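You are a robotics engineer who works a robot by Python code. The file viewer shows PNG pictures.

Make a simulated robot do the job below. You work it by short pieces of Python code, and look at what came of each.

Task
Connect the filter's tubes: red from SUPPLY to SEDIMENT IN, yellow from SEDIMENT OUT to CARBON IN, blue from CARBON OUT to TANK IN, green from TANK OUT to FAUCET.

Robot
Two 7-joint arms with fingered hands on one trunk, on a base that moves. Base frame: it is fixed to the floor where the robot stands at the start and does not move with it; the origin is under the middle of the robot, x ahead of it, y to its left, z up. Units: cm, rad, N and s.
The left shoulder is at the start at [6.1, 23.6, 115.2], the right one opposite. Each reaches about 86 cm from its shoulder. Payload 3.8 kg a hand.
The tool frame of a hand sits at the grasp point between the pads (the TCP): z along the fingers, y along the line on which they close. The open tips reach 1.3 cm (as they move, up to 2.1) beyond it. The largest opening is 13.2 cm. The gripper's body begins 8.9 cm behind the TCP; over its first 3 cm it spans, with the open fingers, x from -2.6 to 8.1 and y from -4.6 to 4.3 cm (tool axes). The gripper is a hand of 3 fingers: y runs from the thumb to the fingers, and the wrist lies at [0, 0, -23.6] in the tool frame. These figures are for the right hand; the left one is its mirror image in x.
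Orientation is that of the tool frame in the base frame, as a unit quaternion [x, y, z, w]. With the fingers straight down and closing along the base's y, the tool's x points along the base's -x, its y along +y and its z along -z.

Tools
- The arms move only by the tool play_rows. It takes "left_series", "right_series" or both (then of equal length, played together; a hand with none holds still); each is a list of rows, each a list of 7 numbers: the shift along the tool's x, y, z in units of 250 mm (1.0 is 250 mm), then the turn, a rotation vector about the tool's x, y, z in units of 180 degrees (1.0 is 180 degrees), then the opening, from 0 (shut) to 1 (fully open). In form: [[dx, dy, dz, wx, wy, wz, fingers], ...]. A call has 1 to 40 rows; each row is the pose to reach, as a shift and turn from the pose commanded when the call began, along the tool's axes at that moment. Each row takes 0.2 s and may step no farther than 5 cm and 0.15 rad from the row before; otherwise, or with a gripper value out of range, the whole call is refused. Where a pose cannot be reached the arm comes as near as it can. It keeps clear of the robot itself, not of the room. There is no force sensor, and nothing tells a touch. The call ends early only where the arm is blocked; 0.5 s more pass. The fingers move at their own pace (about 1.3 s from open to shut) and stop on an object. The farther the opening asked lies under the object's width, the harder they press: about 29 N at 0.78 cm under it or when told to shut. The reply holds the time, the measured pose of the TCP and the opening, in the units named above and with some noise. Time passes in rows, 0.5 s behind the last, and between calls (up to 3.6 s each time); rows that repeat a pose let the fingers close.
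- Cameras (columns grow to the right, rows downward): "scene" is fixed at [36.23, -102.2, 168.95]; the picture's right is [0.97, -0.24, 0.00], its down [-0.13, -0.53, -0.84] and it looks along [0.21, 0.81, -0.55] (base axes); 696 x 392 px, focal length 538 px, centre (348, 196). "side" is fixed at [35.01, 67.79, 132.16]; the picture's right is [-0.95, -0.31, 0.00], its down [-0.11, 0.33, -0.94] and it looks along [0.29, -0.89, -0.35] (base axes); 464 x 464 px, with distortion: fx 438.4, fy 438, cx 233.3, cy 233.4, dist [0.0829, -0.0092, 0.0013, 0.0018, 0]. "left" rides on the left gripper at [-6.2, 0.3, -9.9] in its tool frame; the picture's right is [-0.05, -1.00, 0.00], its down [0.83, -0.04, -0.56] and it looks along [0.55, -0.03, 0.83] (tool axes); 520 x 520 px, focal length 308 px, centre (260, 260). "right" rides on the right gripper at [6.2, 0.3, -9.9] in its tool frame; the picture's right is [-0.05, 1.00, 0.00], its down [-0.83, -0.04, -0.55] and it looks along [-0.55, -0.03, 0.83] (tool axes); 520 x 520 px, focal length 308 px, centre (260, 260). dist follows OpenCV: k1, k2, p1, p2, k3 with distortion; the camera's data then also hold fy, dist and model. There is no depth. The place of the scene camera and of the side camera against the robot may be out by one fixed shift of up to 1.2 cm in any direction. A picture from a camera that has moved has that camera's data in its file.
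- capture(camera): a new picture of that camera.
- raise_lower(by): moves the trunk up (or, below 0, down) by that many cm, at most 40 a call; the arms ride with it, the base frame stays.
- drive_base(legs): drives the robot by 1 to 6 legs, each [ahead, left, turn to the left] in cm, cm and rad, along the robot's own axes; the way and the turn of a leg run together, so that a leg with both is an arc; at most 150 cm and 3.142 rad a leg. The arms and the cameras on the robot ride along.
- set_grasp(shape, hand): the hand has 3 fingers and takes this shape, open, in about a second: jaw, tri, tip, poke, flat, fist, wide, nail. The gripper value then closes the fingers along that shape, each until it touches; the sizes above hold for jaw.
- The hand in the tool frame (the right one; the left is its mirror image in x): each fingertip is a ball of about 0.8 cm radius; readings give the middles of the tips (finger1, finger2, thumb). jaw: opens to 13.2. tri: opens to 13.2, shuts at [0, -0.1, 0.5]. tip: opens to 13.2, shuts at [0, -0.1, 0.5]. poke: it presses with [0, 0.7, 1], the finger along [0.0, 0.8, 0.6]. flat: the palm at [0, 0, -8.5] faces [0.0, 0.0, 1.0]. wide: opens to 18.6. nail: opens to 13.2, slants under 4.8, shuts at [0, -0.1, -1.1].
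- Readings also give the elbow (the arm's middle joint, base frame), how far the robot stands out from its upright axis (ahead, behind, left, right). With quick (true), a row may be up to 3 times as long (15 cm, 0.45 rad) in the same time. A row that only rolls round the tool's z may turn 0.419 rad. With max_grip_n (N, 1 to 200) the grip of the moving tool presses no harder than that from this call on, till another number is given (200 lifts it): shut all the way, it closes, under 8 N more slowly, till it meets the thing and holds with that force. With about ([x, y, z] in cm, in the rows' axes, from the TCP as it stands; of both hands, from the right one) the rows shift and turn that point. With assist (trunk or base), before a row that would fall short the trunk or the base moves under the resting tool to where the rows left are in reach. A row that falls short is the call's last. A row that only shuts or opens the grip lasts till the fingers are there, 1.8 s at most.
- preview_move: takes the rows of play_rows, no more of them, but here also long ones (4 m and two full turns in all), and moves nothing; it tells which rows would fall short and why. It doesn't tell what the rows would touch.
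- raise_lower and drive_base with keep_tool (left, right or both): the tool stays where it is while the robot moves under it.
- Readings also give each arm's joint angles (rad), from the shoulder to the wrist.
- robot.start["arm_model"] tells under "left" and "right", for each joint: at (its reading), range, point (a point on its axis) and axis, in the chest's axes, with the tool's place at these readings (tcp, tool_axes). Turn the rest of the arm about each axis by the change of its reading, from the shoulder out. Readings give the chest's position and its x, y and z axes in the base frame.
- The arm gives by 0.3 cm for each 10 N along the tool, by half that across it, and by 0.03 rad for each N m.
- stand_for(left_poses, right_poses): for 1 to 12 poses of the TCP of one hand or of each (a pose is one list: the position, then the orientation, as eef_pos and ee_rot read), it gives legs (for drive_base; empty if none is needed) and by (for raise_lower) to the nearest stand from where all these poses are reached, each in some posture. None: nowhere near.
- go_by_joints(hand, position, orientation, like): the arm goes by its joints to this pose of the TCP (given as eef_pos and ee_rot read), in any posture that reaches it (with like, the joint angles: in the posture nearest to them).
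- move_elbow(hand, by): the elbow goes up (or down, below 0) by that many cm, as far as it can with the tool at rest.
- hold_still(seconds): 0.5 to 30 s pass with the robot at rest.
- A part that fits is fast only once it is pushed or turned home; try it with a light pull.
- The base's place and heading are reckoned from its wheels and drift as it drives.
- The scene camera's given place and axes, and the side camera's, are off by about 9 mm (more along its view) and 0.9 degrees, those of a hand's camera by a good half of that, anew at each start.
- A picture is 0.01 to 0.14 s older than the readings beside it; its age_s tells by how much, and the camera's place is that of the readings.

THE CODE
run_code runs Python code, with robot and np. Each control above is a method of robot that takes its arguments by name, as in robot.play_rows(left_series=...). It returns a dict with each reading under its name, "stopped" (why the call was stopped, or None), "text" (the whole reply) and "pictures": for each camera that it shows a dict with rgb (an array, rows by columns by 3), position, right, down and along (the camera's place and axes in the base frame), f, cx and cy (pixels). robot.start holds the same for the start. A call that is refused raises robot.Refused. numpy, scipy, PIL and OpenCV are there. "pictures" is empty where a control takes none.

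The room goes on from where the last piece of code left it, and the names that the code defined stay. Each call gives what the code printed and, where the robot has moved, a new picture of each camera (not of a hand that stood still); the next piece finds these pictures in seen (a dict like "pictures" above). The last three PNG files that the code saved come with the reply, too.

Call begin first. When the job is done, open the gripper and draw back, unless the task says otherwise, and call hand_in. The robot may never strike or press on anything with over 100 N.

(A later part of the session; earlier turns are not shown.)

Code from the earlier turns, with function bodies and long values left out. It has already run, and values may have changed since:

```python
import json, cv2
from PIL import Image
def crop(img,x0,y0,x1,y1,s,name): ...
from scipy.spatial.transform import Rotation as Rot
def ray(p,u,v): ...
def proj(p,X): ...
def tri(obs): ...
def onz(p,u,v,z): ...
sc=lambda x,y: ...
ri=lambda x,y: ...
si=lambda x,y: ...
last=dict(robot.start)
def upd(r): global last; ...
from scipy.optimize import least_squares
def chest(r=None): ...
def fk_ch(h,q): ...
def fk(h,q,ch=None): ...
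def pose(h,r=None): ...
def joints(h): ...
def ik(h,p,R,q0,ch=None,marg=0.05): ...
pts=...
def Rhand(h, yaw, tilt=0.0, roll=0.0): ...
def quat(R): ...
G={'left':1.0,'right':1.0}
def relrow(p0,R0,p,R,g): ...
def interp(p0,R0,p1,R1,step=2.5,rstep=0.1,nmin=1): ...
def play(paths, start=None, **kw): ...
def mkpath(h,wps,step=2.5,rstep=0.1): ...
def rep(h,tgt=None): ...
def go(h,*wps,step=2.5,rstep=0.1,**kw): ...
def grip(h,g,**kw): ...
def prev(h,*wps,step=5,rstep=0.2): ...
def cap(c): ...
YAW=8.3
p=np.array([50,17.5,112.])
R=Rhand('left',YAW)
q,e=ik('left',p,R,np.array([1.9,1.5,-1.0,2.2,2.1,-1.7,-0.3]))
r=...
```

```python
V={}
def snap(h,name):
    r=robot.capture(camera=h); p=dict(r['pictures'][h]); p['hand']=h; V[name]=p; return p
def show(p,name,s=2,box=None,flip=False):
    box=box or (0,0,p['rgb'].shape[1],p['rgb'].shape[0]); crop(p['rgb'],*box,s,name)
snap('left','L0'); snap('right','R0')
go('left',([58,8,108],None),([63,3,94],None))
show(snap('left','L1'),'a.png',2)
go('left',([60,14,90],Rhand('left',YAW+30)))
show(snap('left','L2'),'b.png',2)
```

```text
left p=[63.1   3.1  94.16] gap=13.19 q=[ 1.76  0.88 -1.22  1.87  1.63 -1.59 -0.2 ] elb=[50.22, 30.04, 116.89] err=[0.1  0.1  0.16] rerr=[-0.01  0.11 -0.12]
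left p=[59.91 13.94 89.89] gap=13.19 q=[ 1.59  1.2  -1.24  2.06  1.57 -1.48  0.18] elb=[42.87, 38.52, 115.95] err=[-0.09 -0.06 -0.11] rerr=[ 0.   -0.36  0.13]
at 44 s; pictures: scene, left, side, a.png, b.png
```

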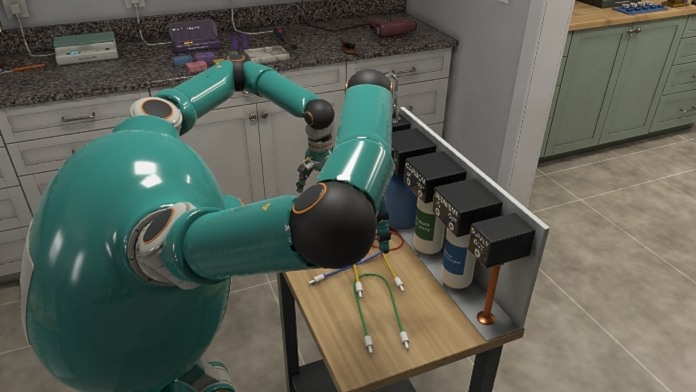

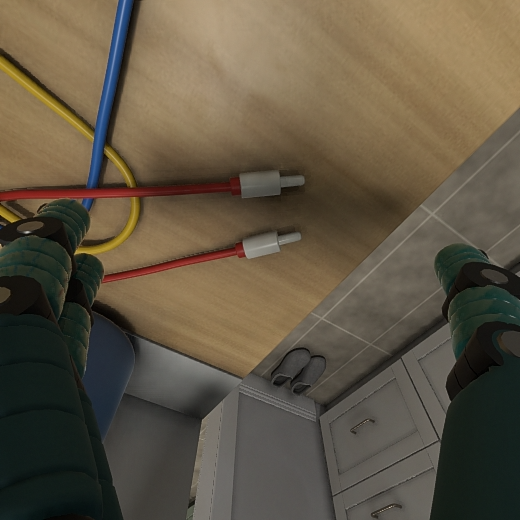

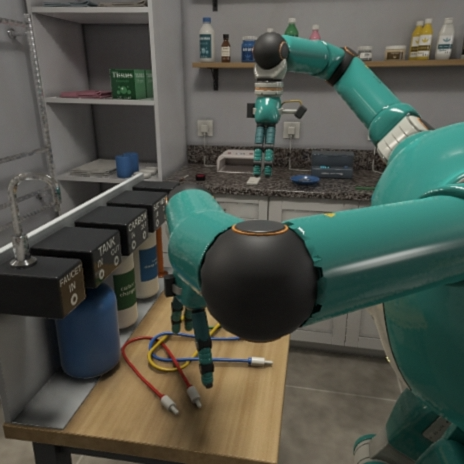

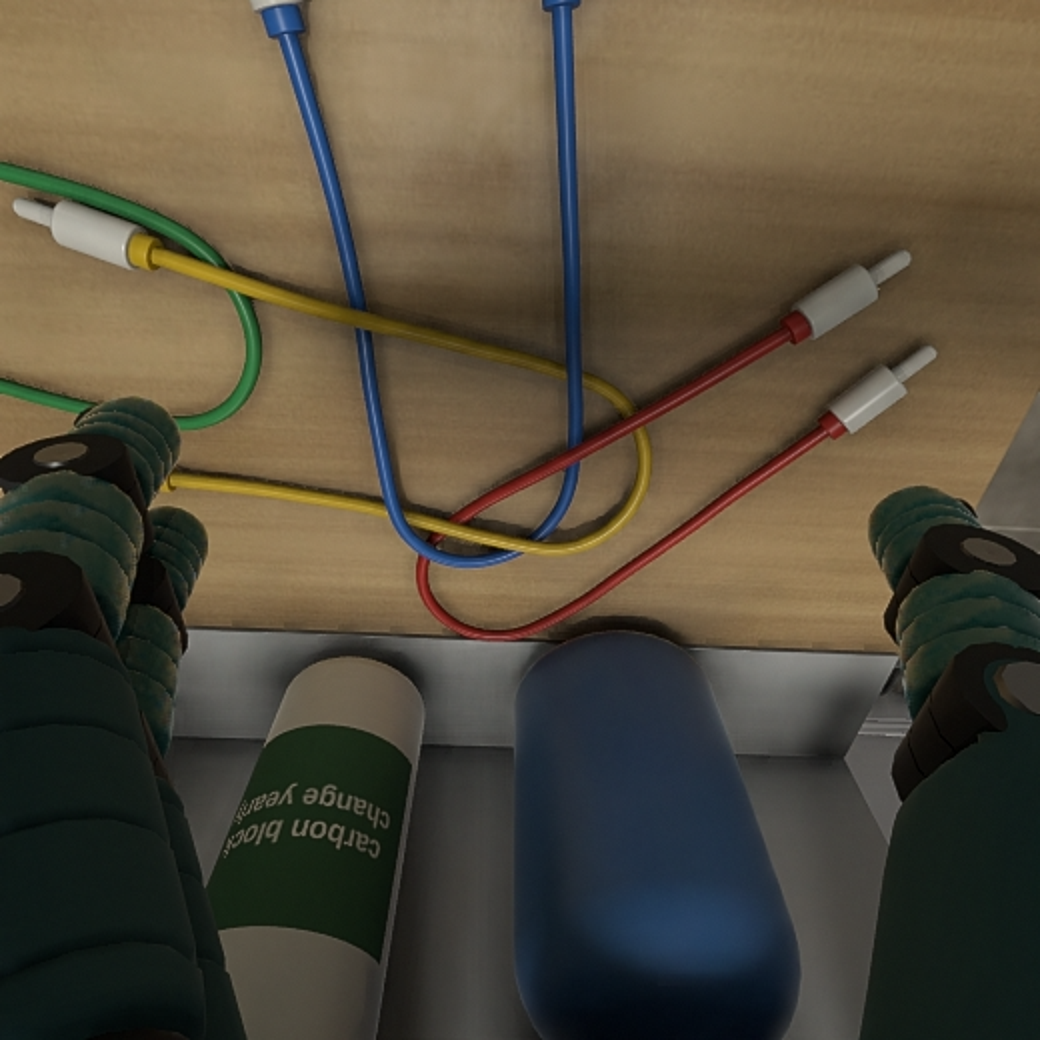

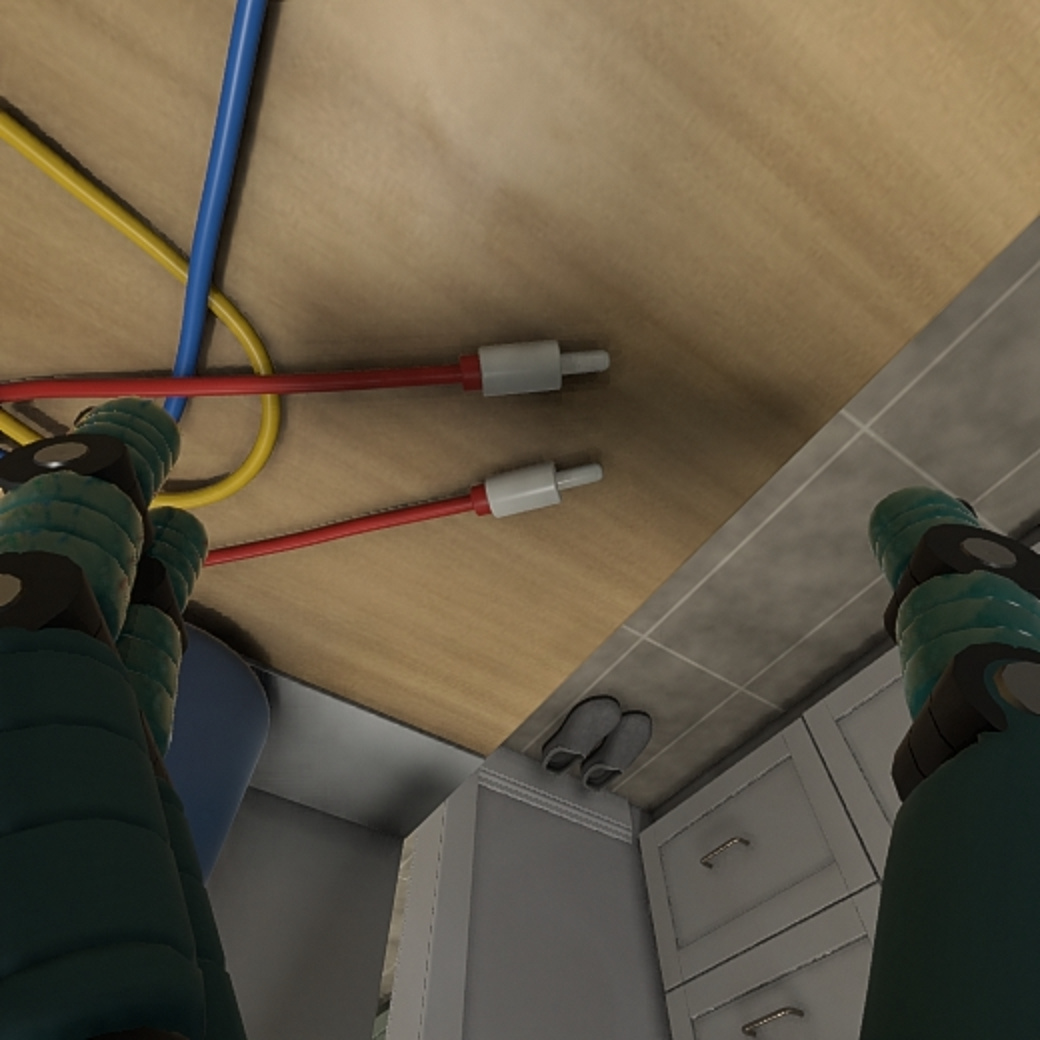

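```python
NV=np.array([np.cos(np.radians(YAW)),np.sin(np.radians(YAW)),0]); LV=np.array([-NV[1],NV[0],0]); UP=np.array([0,0,1.])
PORT={k:tri(pts[k])[0] for k in ['SUPPLY','SED OUT','SED IN','CARB OUT','CARB IN','TANK OUT','TANK IN','FAUCET']}
go('right',([55,-36,108],None))
go('left',([60,14,98],None))
def viewpose(h,tgt,dist,yaw,tilt,roll=0):
    R=Rhand(h,yaw,tilt,roll)
    cp=np.array([6.2 if h=='right' else -6.2,0.3,-9.9]); al=np.array([-0.555 if h=='right' else 0.555,-0.03,0.831])
    return np.array(tgt)-R@(cp+al*dist),R
T=(PORT['TANK IN']+PORT['FAUCET'])/2
for i,(tg,d,yw,tl) in enumerate([(PORT['TANK IN'],20,YAW,40),(PORT['TANK IN'],24,YAW-35,30),(PORT['CARB IN'],21,YAW,20)]):
    p,R=viewpose('left',tg,d,yw,tl); print(p)
    go('left',(p,R)); show(snap('left','Lp%d'%i),'abc'[i]+'.png',2)
```

```text
Traceback (most recent call last):
  File "code10", line 3, in <module>
    PORT={k:tri(pts[k])[0] for k in ['SUPPLY','SED OUT','SED IN','CARB OUT','CARB IN','TANK OUT','TANK IN','FAUCET']}
                ~~~^^^
IndexError: only integers, slices (`:`), ellipsis (`...`), numpy.newaxis (`None`) and integer or boolean arrays are valid indices
at 44 s; pictures: none, as the robot has not moved
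```

```python
PORT={'SUPPLY':[81.04,-27.87,100.92],'SED OUT':[79.56,-18.51,101.05],'SED IN':[78.76,-12.95,101.12],'CARB OUT':[77.64,-5.33,101.21],'CARB IN':[76.85,0.17,101.23],'TANK OUT':[75.69,7.73,101.31],'TANK IN':[74.9,13.22,101.41],'FAUCET':[73.61,22.17,101.5]}
PORT={k:np.array(v) for k,v in PORT.items()}
go('right',([55,-36,108],None))
go('left',([60,14,98],None))
def viewpose(h,tgt,dist,yaw,tilt,roll=0):
    R=Rhand(h,yaw,tilt,roll)
    cp=np.array([6.2 if h=='right' else -6.2,0.3,-9.9]); al=np.array([-0.555 if h=='right' else 0.555,-0.03,0.831])
    return np.array(tgt)-R@(cp+al*dist),R
for i,(tg,d,yw,tl) in enumerate([(PORT['TANK IN'],20,YAW,40),(PORT['TANK IN'],25,YAW-35,30),(PORT['CARB IN'],22,YAW,20)]):
    p,R=viewpose('left',tg,d,yw,tl); print(p)
    go('left',(p,R)); show(snap('left','Lp%d'%i),'abc'[i]+'.png',2)
```

```text
right p=[ 55.21 -36.1  108.02] gap=13.13 q=[ 2.45  1.83 -1.67  2.33  2.09 -1.66 -0.59] elb=[39.93, -61.54, 127.46] err=[ 0.21 -0.1   0.02] rerr=[0.11 0.12 0.  ]
left p=[59.86 14.04 97.78] gap=13.19 q=[ 1.73  1.24 -1.17  2.04  1.74 -1.6   0.16] elb=[42.75, 38.35, 119.9] err=[-0.14  0.04 -0.22] rerr=[ 0.    0.   -0.15]
[ 66.95  11.76 103.41]
left p=[ 67.06  11.73 103.49] gap=13.19 q=[ 1.8   1.24 -1.18  2.32  1.1  -1.51 -0.04] elb=[42.67, 37.95, 121.38] err=[ 0.11 -0.03  0.08] rerr=[-0.1   0.11  0.34]
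[ 63.9   18.25 106.99]
left p=[ 63.92  18.09 107.02] gap=13.19 q=[ 1.72  1.64 -1.06  2.16  1.74 -1.18 -1.18] elb=[31.43, 43.52, 123.88] err=[ 0.02 -0.16  0.03] rerr=[ 0.11 -0.04 -0.08]
[ 68.48  -1.42 107.05]
left p=[ 68.63  -1.22 106.86] gap=13.19 q=[ 2.08  0.82 -1.25  1.82  1.55 -1.61 -0.11] elb=[51.11, 26.06, 125.76] err=[ 0.15  0.2  -0.19] rerr=[-0.11  0.12  0.19]
at 53 s; pictures: scene, right, left, side, a.png, b.png, c.png
```

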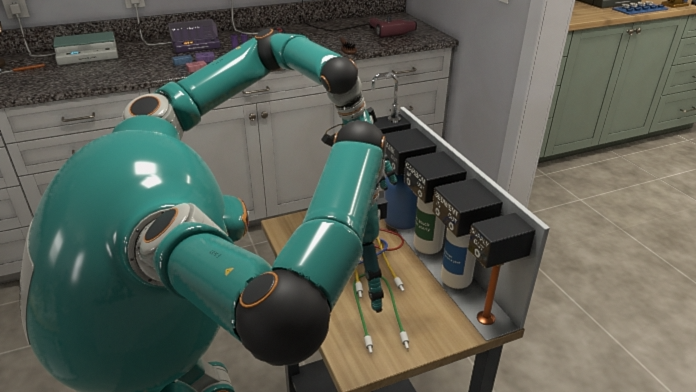

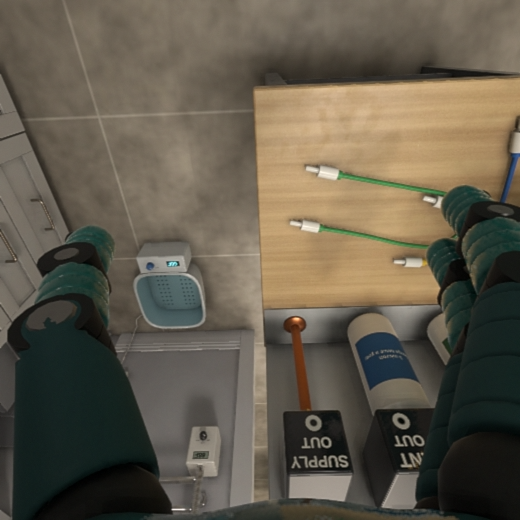

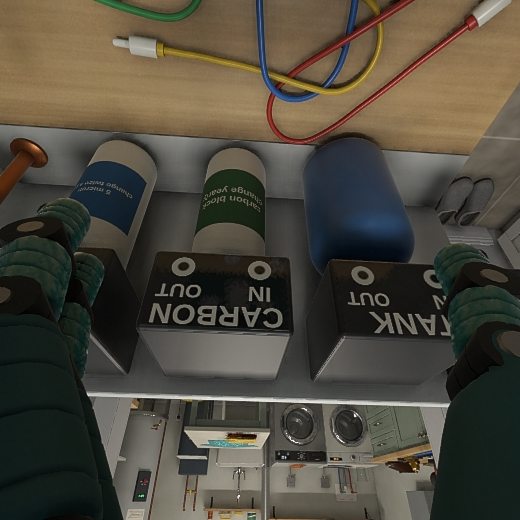

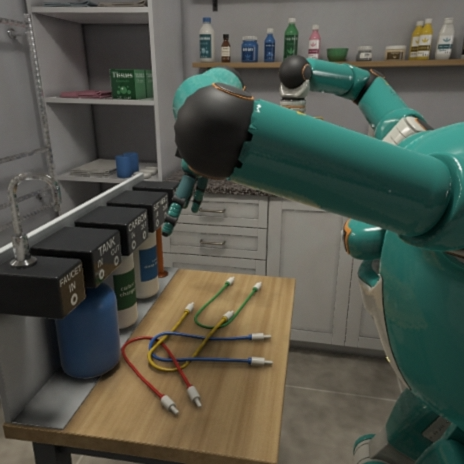

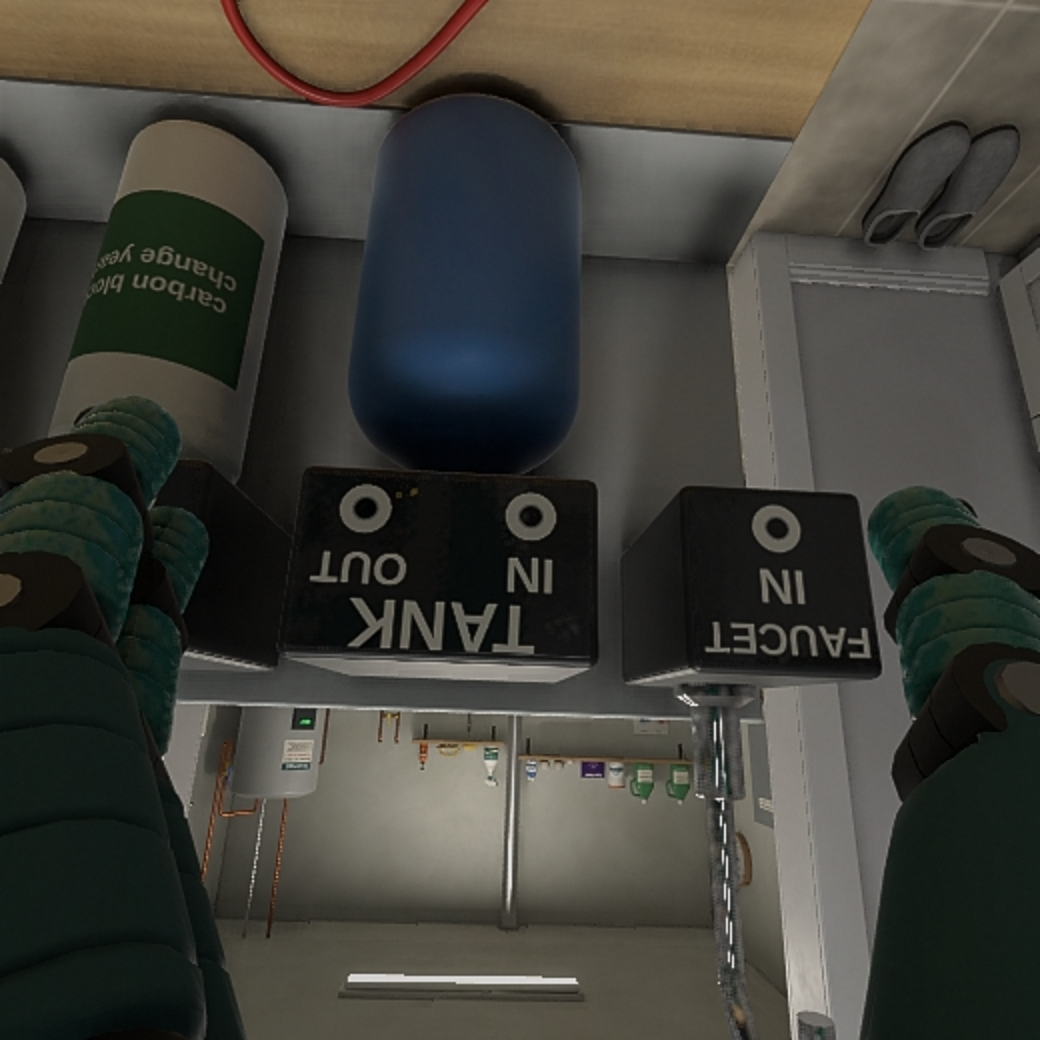

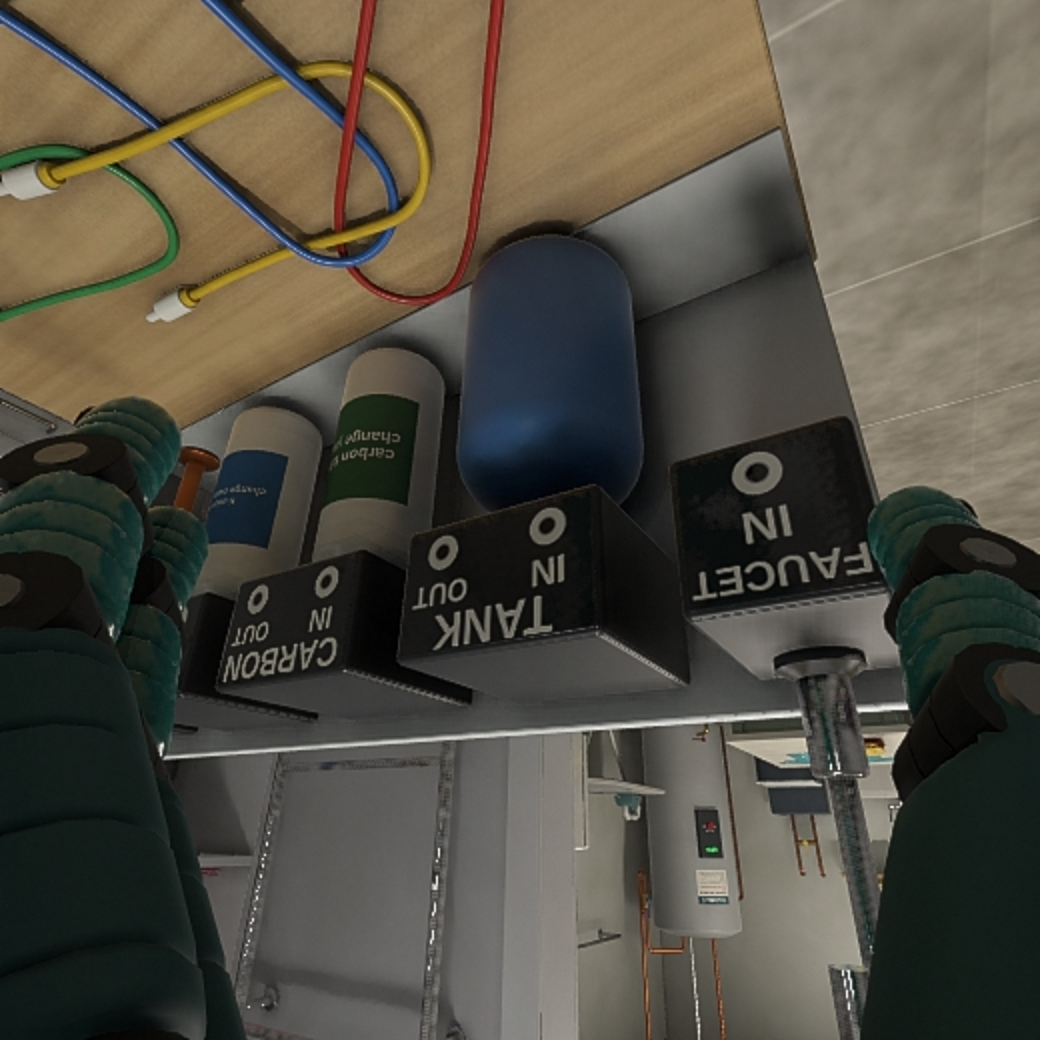

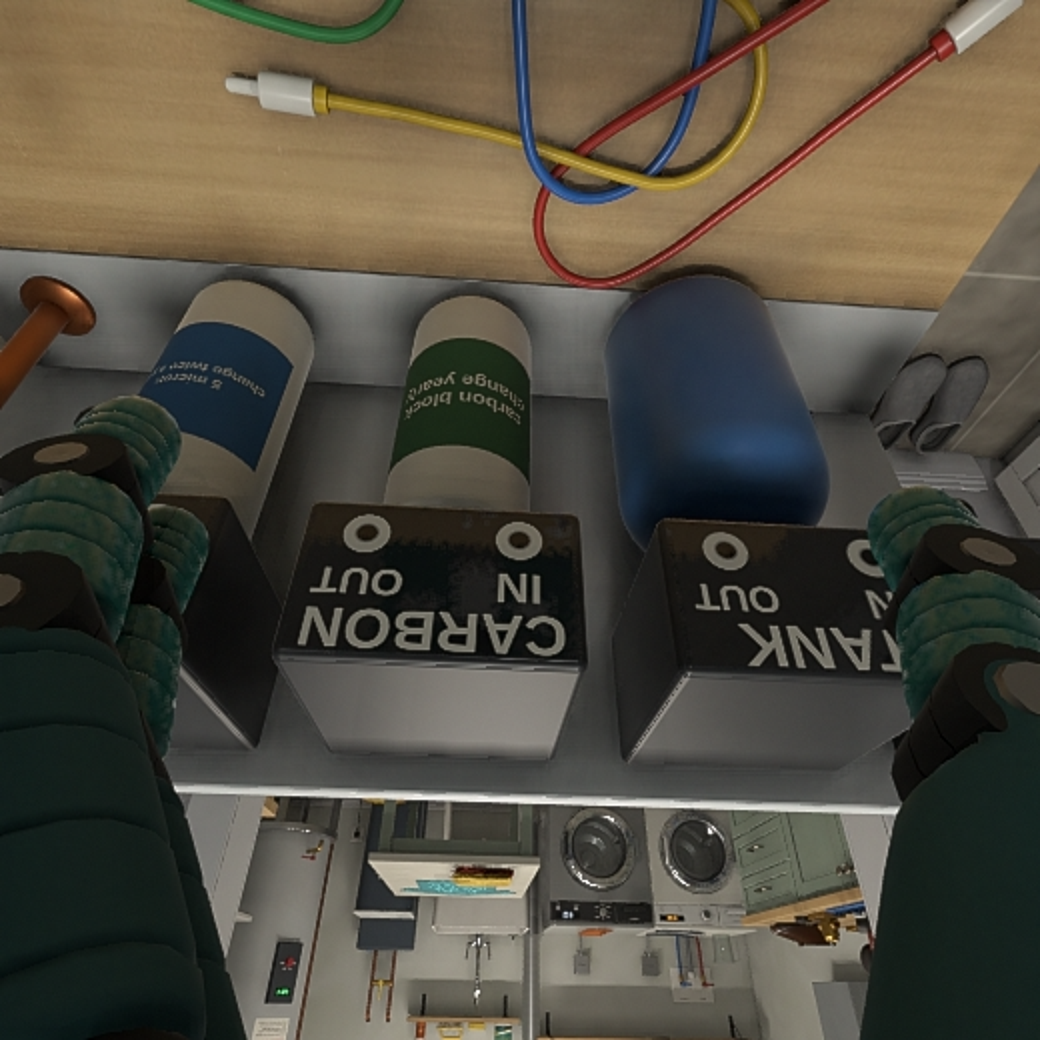

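```python
def sheet(names,fn,cols=3,s=1.0):
    ims=[np.asarray(V[n]['rgb']) for n in names]
    while len(ims)%cols: ims.append(np.zeros_like(ims[0]))
    big=np.vstack([np.hstack(ims[i:i+cols]) for i in range(0,len(ims),cols)])
    crop(big,0,0,big.shape[1],big.shape[0],s,fn)
for i,(tg,d,yw,tl,rl) in enumerate([(PORT['SED IN'],24,YAW-35,25,0),(PORT['CARB OUT'],22,YAW-10,55,-25),(PORT['TANK OUT'],24,YAW+25,30,0)]):
    p,R=viewpose('left',tg,d,yw,tl,rl); print(p)
    go('left',(p,R)); robot.hold_still(seconds=0.5); snap('left','Lq%d'%i)
go('left',([52,22,106],Rhand('left',YAW,10)))
for i,(tg,d,yw,tl,rl) in enumerate([(PORT['SUPPLY'],20,YAW,40,0),(PORT['SED OUT'],25,YAW+35,30,0),(PORT['SED IN'],22,YAW,15,0),(PORT['CARB OUT'],22,YAW+10,55,25),(PORT['CARB IN'],25,YAW+35,25,0),(PORT['SED OUT'],24,YAW-25,30,0)]):
    p,R=viewpose('right',tg,d,yw,tl,rl); print(p)
    go('right',(p,R)); robot.hold_still(seconds=0.5); snap('right','Rq%d'%i)
go('right',([58,-28,106],Rhand('right',YAW,10)))
sheet(['Lq0','Lq1','Lq2'],'a.png'); sheet(['Rq%d'%i for i in range(6)],'b.png')
```

```text
[ 69.01  -8.52 107.21]
left p=[ 68.91  -8.66 107.29] gap=13.19 q=[ 2.04  0.76 -1.18  1.81  1.52 -1.43 -0.65] elb=[51.67, 24.49, 124.21] err=[-0.1  -0.14  0.08] rerr=[ 0.19  0.14 -0.15]
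[ 67.32  -5.4  101.26]
left p=[ 67.34  -5.13 101.2 ] gap=13.19 q=[ 1.66  0.88 -1.25  2.4   0.5  -1.43  0.43] elb=[49.79, 31.06, 113.89] err=[ 0.02  0.27 -0.06] rerr=[-0.09  0.24  0.02]
[ 66.57   1.24 106.45]
left p=[ 66.41   1.08 106.52] gap=13.19 q=[ 2.09  0.77 -1.3   1.94  1.43 -1.8   0.45] elb=[51.4, 23.97, 126.72] err=[-0.16 -0.16  0.07] rerr=[-0.03 -0.37 -0.02]
left p=[ 52.11  21.98 106.06] gap=13.19 q=[ 1.89  1.74 -1.13  2.33  1.9  -1.56 -0.5 ] elb=[27.95, 43.52, 125.47] err=[ 0.11 -0.02  0.06] rerr=[-0.18  0.1   0.2 ]
[ 73.01 -28.74 102.92]
right p=[ 72.75 -28.61 103.05] gap=13.13 q=[ 2.24  1.6  -1.8   2.38  1.13 -1.11 -0.17] elb=[47.05, -57.85, 127.4] err=[-0.26  0.13  0.13] rerr=[-0.32 -0.23 -0.  ]
[ 70.46 -26.47 106.63]
right p=[ 70.57 -26.34 106.62] gap=13.13 q=[ 2.27  1.67 -1.71  2.16  1.79 -1.01 -1.22] elb=[44.79, -58.92, 127.99] err=[ 0.11  0.13 -0.01] rerr=[0.17 0.26 0.14]
[ 70.82 -13.74 107.66]
right p=[ 70.79 -13.85 107.59] gap=13.13 q=[ 2.4   1.04 -1.73  1.84  1.87 -1.31 -0.34] elb=[54.65, -42.64, 134.08] err=[-0.03 -0.11 -0.07] rerr=[-0.14  0.01 -0.22]
[ 67.73  -8.21 101.26]
right p=[ 67.99  -8.26 101.37] gap=13.13 q=[ 2.09  1.11 -1.77  2.49  0.44 -1.13  0.77] elb=[57.38, -46.26, 125.74] err=[ 0.26 -0.05  0.11] rerr=[ 0.11 -0.18 -0.01]
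[ 68.13  -7.42 107.84]
right p=[ 67.92  -7.35 107.66] gap=13.13 q=[ 2.52  1.04 -1.85  1.99  1.86 -0.94 -0.8 ] elb=[53.25, -42.52, 136.04] err=[-0.21  0.07 -0.18] rerr=[0.26 0.47 0.33]
[ 68.96 -14.89 106.19]
right p=[ 69.04 -15.01 106.39] gap=13.13 q=[ 2.65  0.91 -2.    2.05  1.69 -1.25  0.4 ] elb=[52.19, -38.23, 138.96] err=[ 0.08 -0.12  0.2 ] rerr=[-0.11 -0.22 -0.34]
right p=[ 58.01 -28.19 106.05] gap=13.13 q=[ 2.6   1.58 -1.89  2.4   1.94 -1.36 -0.35] elb=[44.44, -57.18, 132.33] err=[ 0.01 -0.19  0.05] rerr=[ 0.08 -0.24  0.23]
at 81 s; pictures: scene, right, left, side, a.png, b.png
```

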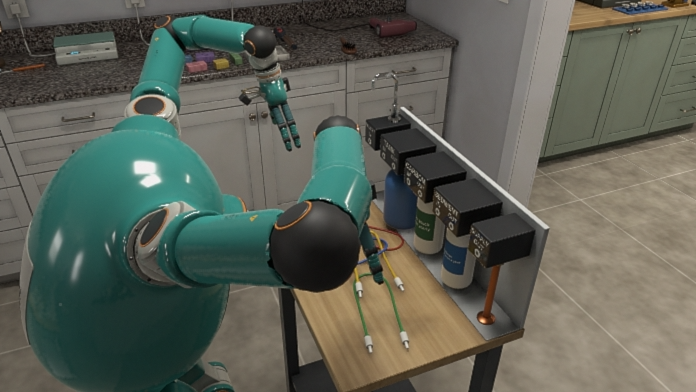

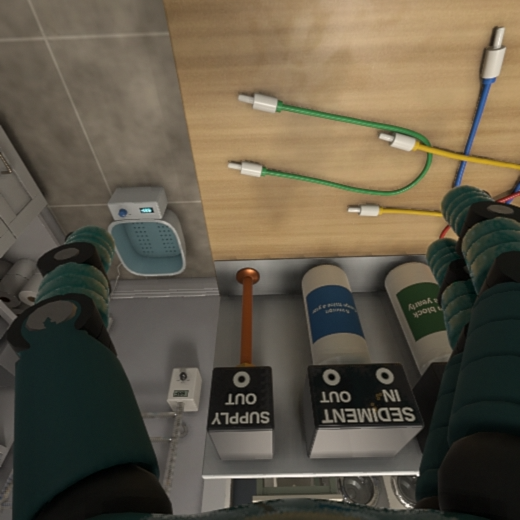

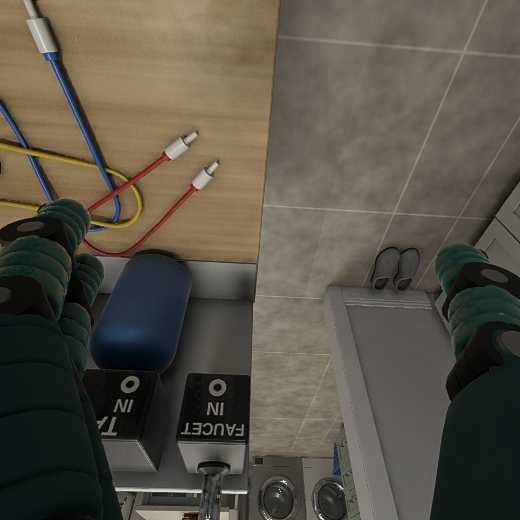

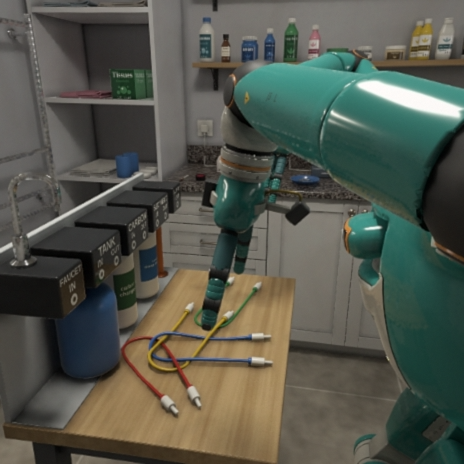

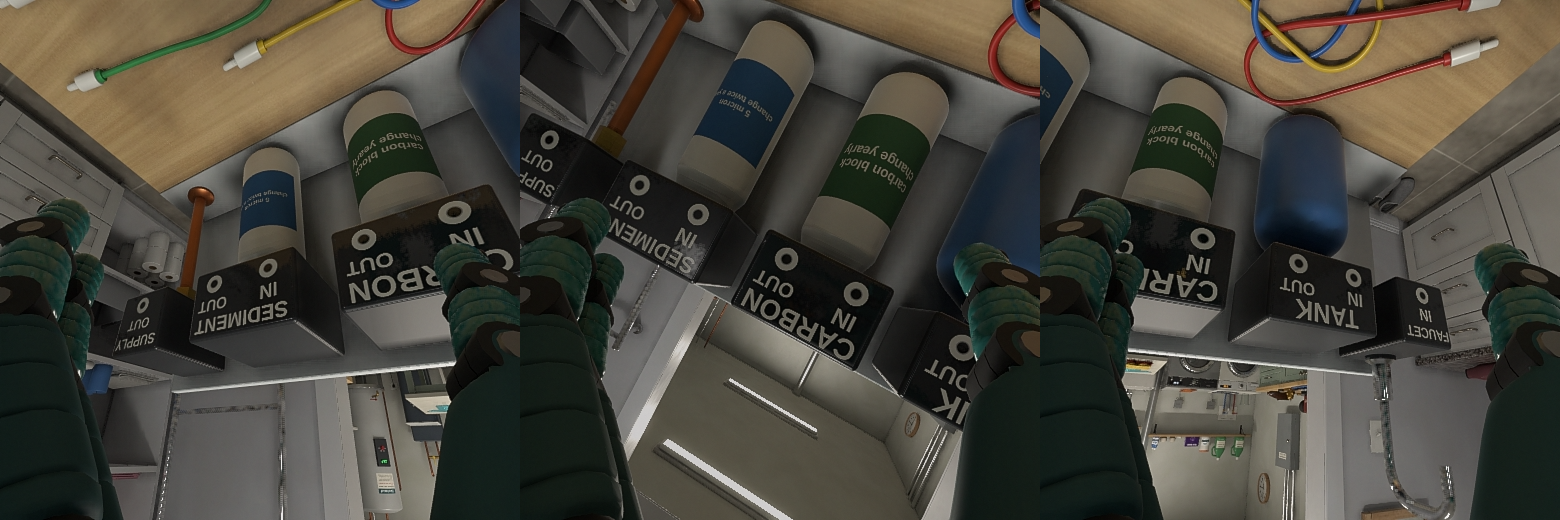

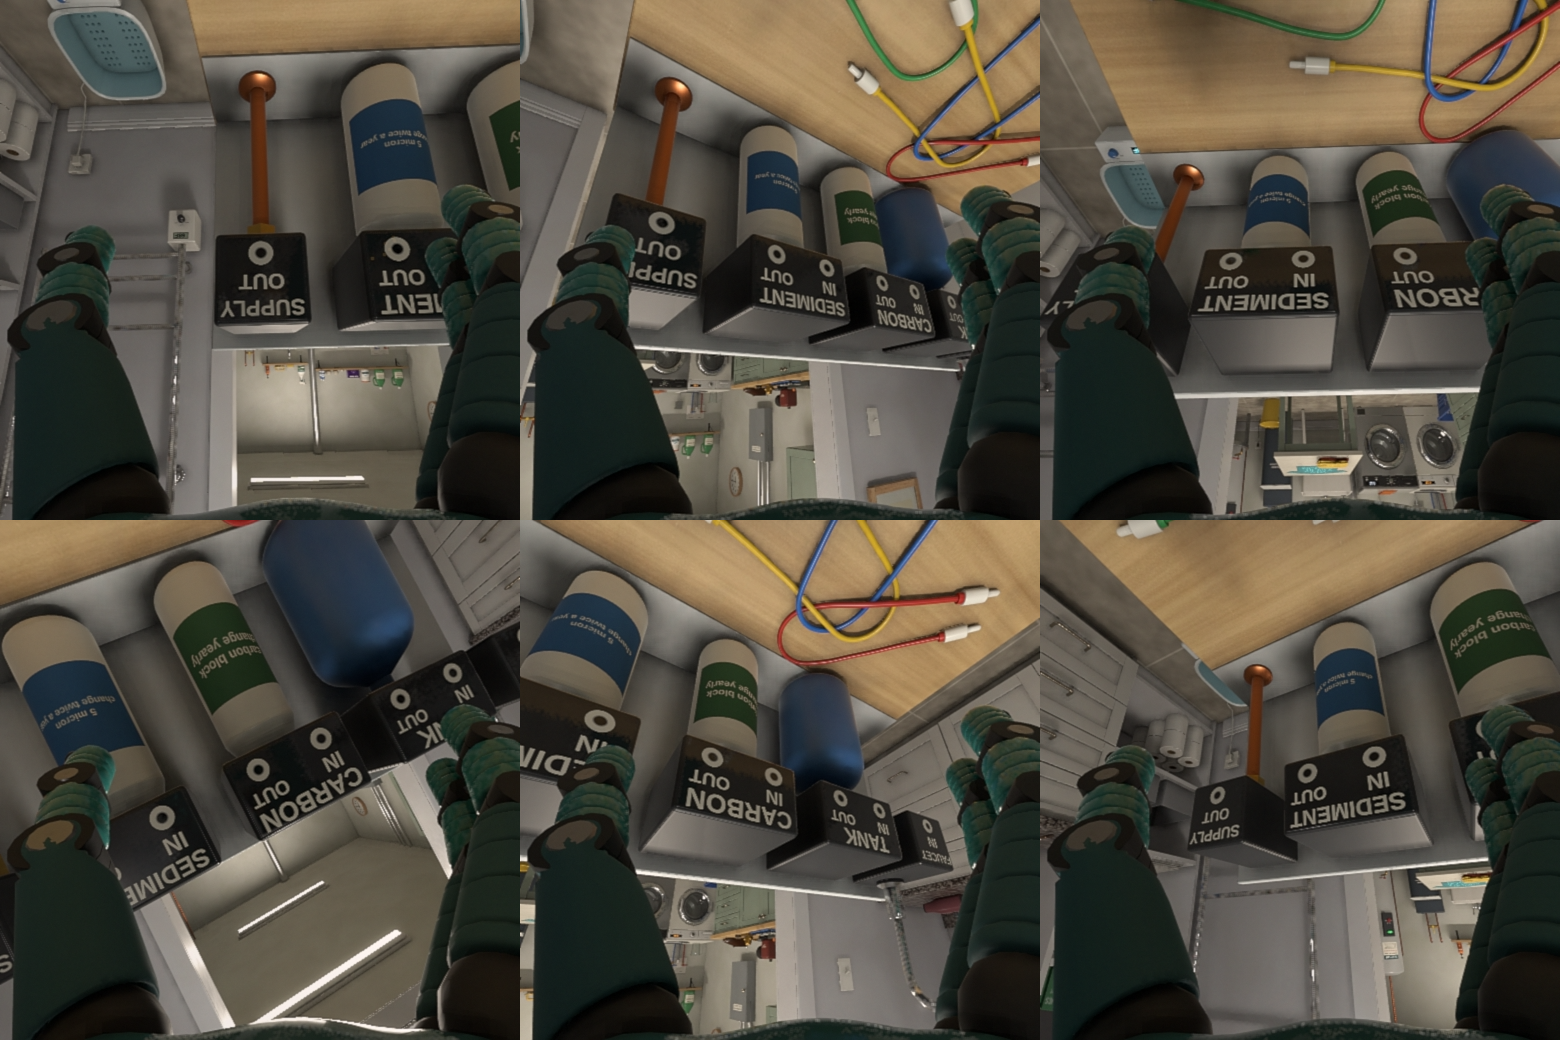

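```python
def projN(p,X):
    d=np.asarray(X,float)-p['position']; z=d@p['along']
    return np.stack([p['cx']+p['f']*(d@p['right'])/z,p['cy']+p['f']*(d@p['down'])/z],-1)
def rect(p,C,a,b,half,res):
    g=np.arange(-half,half+res/2,res); A,B=np.meshgrid(g,g)
    uv=projN(p,C+A[...,None]*a+B[...,None]*b).astype(np.float32)-0.5
    return cv2.remap(np.asarray(p['rgb']).astype(np.uint8),uv[...,0],uv[...,1],cv2.INTER_CUBIC),g
def findring(p,C,search=1.3,res=0.025):
    uv=projN(p,C)
    if (C-p['position'])@p['along']<3 or not(10<uv[0]<510 and 10<uv[1]<510): return None
    im,g=rect(p,C,LV,UP,search+1.15,res); gray=im.astype(np.float32).min(2)
    t=np.arange(-1.15,1.15+res/2,res); A,B=np.meshgrid(t,t); rr=np.hypot(A,B)
    T=cv2.GaussianBlur(((rr<0.85)&(rr>0.38)).astype(np.float32),(0,0),2)
    m=cv2.matchTemplate(gray,T,cv2.TM_CCOEFF_NORMED); j,i=np.unravel_index(m.argmax(),m.shape)
    if not(0<i<m.shape[1]-1 and 0<j<m.shape[0]-1): return None
    di=0.5*(m[j,i-1]-m[j,i+1])/(m[j,i-1]-2*m[j,i]+m[j,i+1]); dj=0.5*(m[j-1,i]-m[j+1,i])/(m[j-1,i]-2*m[j,i]+m[j+1,i])
    X=C+LV*(-search+(i+di)*res)+UP*(-search+(j+dj)*res)
    return projN(p,X),float(m.max())
OBS=[]
for n,p in V.items():
    s=n+': '
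    for k,C in PORT.items():
        f=findring(p,C)
        if f and f[1]>0.85: OBS.append((n,k,f[0])); s+=f"{k}({f[1]:.2f},{f[0]-projN(p,C)}) "
    print(s)
CAL={'left':np.zeros(6),'right':np.zeros(6)}
def corr(p,x):
    M=np.c_[p['right'],p['down'],p['along']]; M2=M@Rot.from_rotvec(x[3:6]).as_matrix()
    q=dict(p); q['position']=p['position']+M@x[:3]; q['right'],q['down'],q['along']=M2.T; return q
names=sorted({o[0] for o in OBS}); keys=list(PORT)
def unpack(x): return {'left':x[:6],'right':x[6:12]},{k:x[12+3*i:15+3*i] for i,k in enumerate(keys)},{n:x[36+6*i:42+6*i] for i,n in enumerate(names)}
def resid(x):
    cal,Pp,dv=unpack(x); cams={n:corr(corr(V[n],cal[V[n]['hand']]),dv[n]) for n in names}
    r=[(projN(cams[n],Pp[k])-uv)/0.25 for n,k,uv in OBS]
    pr=[np.r_[cal[h][:3]/0.5,cal[h][3:]/0.01] for h in cal]+[np.r_[dv[n][:3]/0.04,dv[n][3:]/0.0015] for n in names]
    return np.concatenate(r+pr)
x0=np.r_[np.zeros(12),np.concatenate([PORT[k] for k in keys]),np.zeros(6*len(names))]
s=least_squares(resid,x0,loss='soft_l1'); cal,Pp,dv=unpack(s.x)
sd=np.sqrt(np.diag(np.linalg.inv(s.jac.T@s.jac)))
print('rms px',np.sqrt(np.mean(s.fun[:2*len(OBS)]**2))*0.25,len(OBS))
for h in cal: print(h,cal[h][:3],np.degrees(cal[h][3:]))
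print(sd[:3],np.degrees(sd[3:6]),sd[12:15])
for k in keys: print(k,Pp[k])
for n in names: print(n,dv[n][:3],np.degrees(dv[n][3:]))
```

```text
L0: TANK OUT(0.97,[2.62 7.28]) TANK IN(0.97,[2.39 6.51]) FAUCET(0.98,[-3.54  5.7 ]) 
R0: SUPPLY(0.98,[ 0.55 -3.66]) SED OUT(0.99,[-2.66 -3.13]) SED IN(0.99,[-5.34 -3.22]) 
L1: 
L2: 
Lp0: TANK OUT(0.96,[7.   1.79]) TANK IN(0.96,[3.95 0.21]) FAUCET(0.95,[-9.66 -1.64]) 
Lp1: CARB IN(0.97,[6.95 2.89]) TANK OUT(0.96,[8.36 2.6 ]) TANK IN(0.96,[8.09 1.89]) FAUCET(0.93,[-2.84  3.98]) 
Lp2: CARB OUT(0.96,[1.82 5.62]) CARB IN(0.96,[-0.47  5.46]) TANK OUT(0.95,[-3.53  5.26]) 
Lq0: SUPPLY(0.97,[3.89 7.03]) SED OUT(0.96,[5.12 7.09]) SED IN(0.96,[4.   7.21]) CARB OUT(0.94,[1.59 7.86]) CARB IN(0.94,[-3.18  9.64]) 
Lq1: SUPPLY(0.97,[7.93 5.81]) SED OUT(0.98,[8.48 3.86]) SED IN(0.96,[7.35 1.88]) CARB OUT(0.97,[ 6.44 -0.53]) CARB IN(0.97,[ 4.84 -2.21]) 
Lq2: CARB IN(0.96,[-2.08  1.88]) TANK OUT(0.97,[-3.72  1.41]) TANK IN(0.97,[-5.15  0.29]) 
Rq0: SUPPLY(0.99,[ 0.85 -7.6 ]) SED OUT(0.97,[-8.92 -7.58]) 
Rq1: SUPPLY(0.99,[ 2.68 -6.63]) SED OUT(0.99,[-3.26 -6.41]) SED IN(0.99,[-5.59 -6.63]) CARB OUT(0.98,[-7.42 -6.5 ]) 
Rq2: SED OUT(0.99,[ 5.56 -4.43]) SED IN(0.99,[ 0.67 -4.24]) CARB OUT(0.97,[-6.03 -3.66]) 
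Rq3: SED IN(0.97,[  1.12 -11.77]) CARB OUT(0.98,[-3.68 -9.35]) CARB IN(0.98,[-6.94 -7.07]) TANK OUT(0.97,[-11.19  -4.74]) TANK IN(0.97,[-14.59  -3.5 ]) 
Rq4: SED IN(0.99,[ 7.38 -7.4 ]) CARB OUT(0.99,[ 0.45 -8.  ]) CARB IN(0.99,[-3.07 -7.96]) TANK OUT(0.98,[-6.43 -7.76]) TANK IN(0.98,[-8.37 -8.31]) 
Rq5: SUPPLY(0.99,[ 7.6  -5.17]) SED OUT(0.99,[ 5.72 -4.46]) SED IN(0.98,[ 1.51 -3.7 ]) 
rms px 0.06319435187431904 51
left [-0.39 -0.28  0.17] [ 0.79  0.2  -0.02]
right [-0.56  0.29 -0.56] [-0.05  0.26 -0.5 ]
[0.08 0.08 0.06] [0.14 0.14 0.1 ] [0.07 0.07 0.08]
SUPPLY [ 81.66 -28.19 100.55]
SED OUT [ 80.34 -18.78 100.53]
SED IN [ 79.55 -13.24 100.53]
CARB OUT [ 78.46  -5.55 100.52]
CARB IN [ 77.7   -0.03 100.51]
TANK OUT [ 76.63   7.67 100.5 ]
TANK IN [ 75.88  13.22 100.48]
FAUCET [ 74.69  21.72 100.48]
L0 [ 0.   -0.01  0.02] [0.05 0.03 0.  ]
Lp0 [-0.08 -0.04 -0.  ] [ 0.05 -0.08  0.02]
Lp1 [ 0.01  0.02 -0.02] [-0.07  0.01 -0.03]
Lp2 [0.   0.04 0.03] [-0.06 -0.   -0.02]
Lq0 [ 0.02 -0.02 -0.01] [ 0.03  0.05 -0.01]
Lq1 [-0.02 -0.03 -0.02] [ 0.07 -0.05  0.04]
Lq2 [0.02 0.04 0.01] [-0.08  0.03 -0.  ]
R0 [-0.02 -0.02  0.01] [ 0.07 -0.05  0.01]
Rq0 [ 0.01  0.02 -0.01] [-0.04  0.03  0.01]
Rq1 [ 0.   -0.02  0.01] [ 0.04 -0.01 -0.  ]
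Rq2 [0.01 0.03 0.  ] [-0.06  0.02 -0.03]
Rq3 [0.01 0.01 0.01] [-0.    0.04 -0.01]
Rq4 [-0.   -0.   -0.04] [-0.03  0.    0.05]
Rq5 [-0.02 -0.02  0.  ] [ 0.02 -0.03 -0.05]
at 81 s; pictures: none, as the robot has not moved
```

```python
CAL=cal; PORT={k:Pp[k].copy() for k in keys}
YAW=np.degrees(np.arctan2(-(PORT['FAUCET']-PORT['SUPPLY'])[0],(PORT['FAUCET']-PORT['SUPPLY'])[1])); print(YAW)
NV=np.array([np.cos(np.radians(YAW)),np.sin(np.radians(YAW)),0]); LV=np.array([-NV[1],NV[0],0])
O=PORT['SUPPLY'].copy()
for k in keys: print(k,[(PORT[k]-O)@a for a in (NV,LV,UP)])
RAW=V; V={n:corr(p,CAL[p['hand']]) for n,p in RAW.items()}
def snap(h,name):
    r=robot.capture(camera=h); p=dict(r['pictures'][h]); p['hand']=h
    if h in CAL:
        M=np.c_[p['right'],p['down'],p['along']]
        p['tcp']=pose(h)
        p=corr(p,CAL[h])
    V[name]=p; return p
print(robot.capture(camera='left').keys())
def zoom(p,box,s,fn=None,marks=(),lines=(),grid=10):
    x0,y0,x1,y1=box
    im=np.array(Image.fromarray(np.asarray(p['rgb']).astype(np.uint8)).crop(box).resize((int((x1-x0)*s),int((y1-y0)*s)),Image.BICUBIC))
    im=np.ascontiguousarray(im)
    f=lambda uv:(int(round((uv[0]-x0)*s*16-8)),int(round((uv[1]-y0)*s*16-8)))
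    if grid:
        for u in range(int(np.ceil(x0/grid))*grid,x1,grid):
            cv2.line(im,(int((u-x0)*s),0),(int((u-x0)*s),6),(255,255,0),1)
            if u%(2*grid)==0: cv2.putText(im,str(u),(int((u-x0)*s)-12,18),0,0.4,(255,255,0),1)
        for v in range(int(np.ceil(y0/grid))*grid,y1,grid):
            cv2.line(im,(0,int((v-y0)*s)),(6,int((v-y0)*s)),(255,255,0),1)
            if v%(2*grid)==0: cv2.putText(im,str(v),(8,int((v-y0)*s)+4),0,0.4,(255,255,0),1)
    for L,c in lines:
        cv2.polylines(im,[np.array([f(uv) for uv in L],np.int32)],False,c,1,cv2.LINE_AA,4)
    for uv in marks: cv2.circle(im,f(uv),3*16,(255,0,255),1,cv2.LINE_AA,4)
    if fn: Image.fromarray(im).save(fn)
    return im
zoom(V['L2'],(215,155,315,270),10,'a.png')
zoom(V['L1'],(380,115,480,230),10,'b.png')
print(tri([(V['L2'],609/2,359/2),(V['L1'],910/2,256/2)]),tri([(V['L2'],603/2,470/2),(V['L1'],936/2,349/2)]))
```

```text
7.948924426606505
SUPPLY [np.float64(0.0), np.float64(0.0), np.float64(0.0)]
SED OUT [np.float64(-0.002521497858115012), np.float64(9.497762278185245), np.float64(-0.01614634534323045)]
SED IN [np.float64(-0.016675976344123312), np.float64(15.097746493124692), np.float64(-0.017168233568284563)]
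CARB OUT [np.float64(-0.034636827056329006), np.float64(22.86063006148978), np.float64(-0.026225897529954523)]
CARB IN [np.float64(-0.030220368298071197), np.float64(28.43633884393029), np.float64(-0.04307303948513663)]
TANK OUT [np.float64(-0.01772338429734188), np.float64(36.20989143715865), np.float64(-0.053168091660893424)]
TANK IN [np.float64(0.0022231417629708836), np.float64(41.80522633152715), np.float64(-0.06597977491836104)]
FAUCET [np.float64(-1.1932654619125031e-20), np.float64(50.38678428285036), np.float64(-0.06535851810662052)]
dict_keys(['stopped', 'text', 'taken', 'pictures'])
(array([57.96, 15.34, 80.91]), [0.02, 0.02]) (array([60.73, 17.91, 81.06]), [0.01, 0.01])
at 81 s; pictures: a.png, b.png
```

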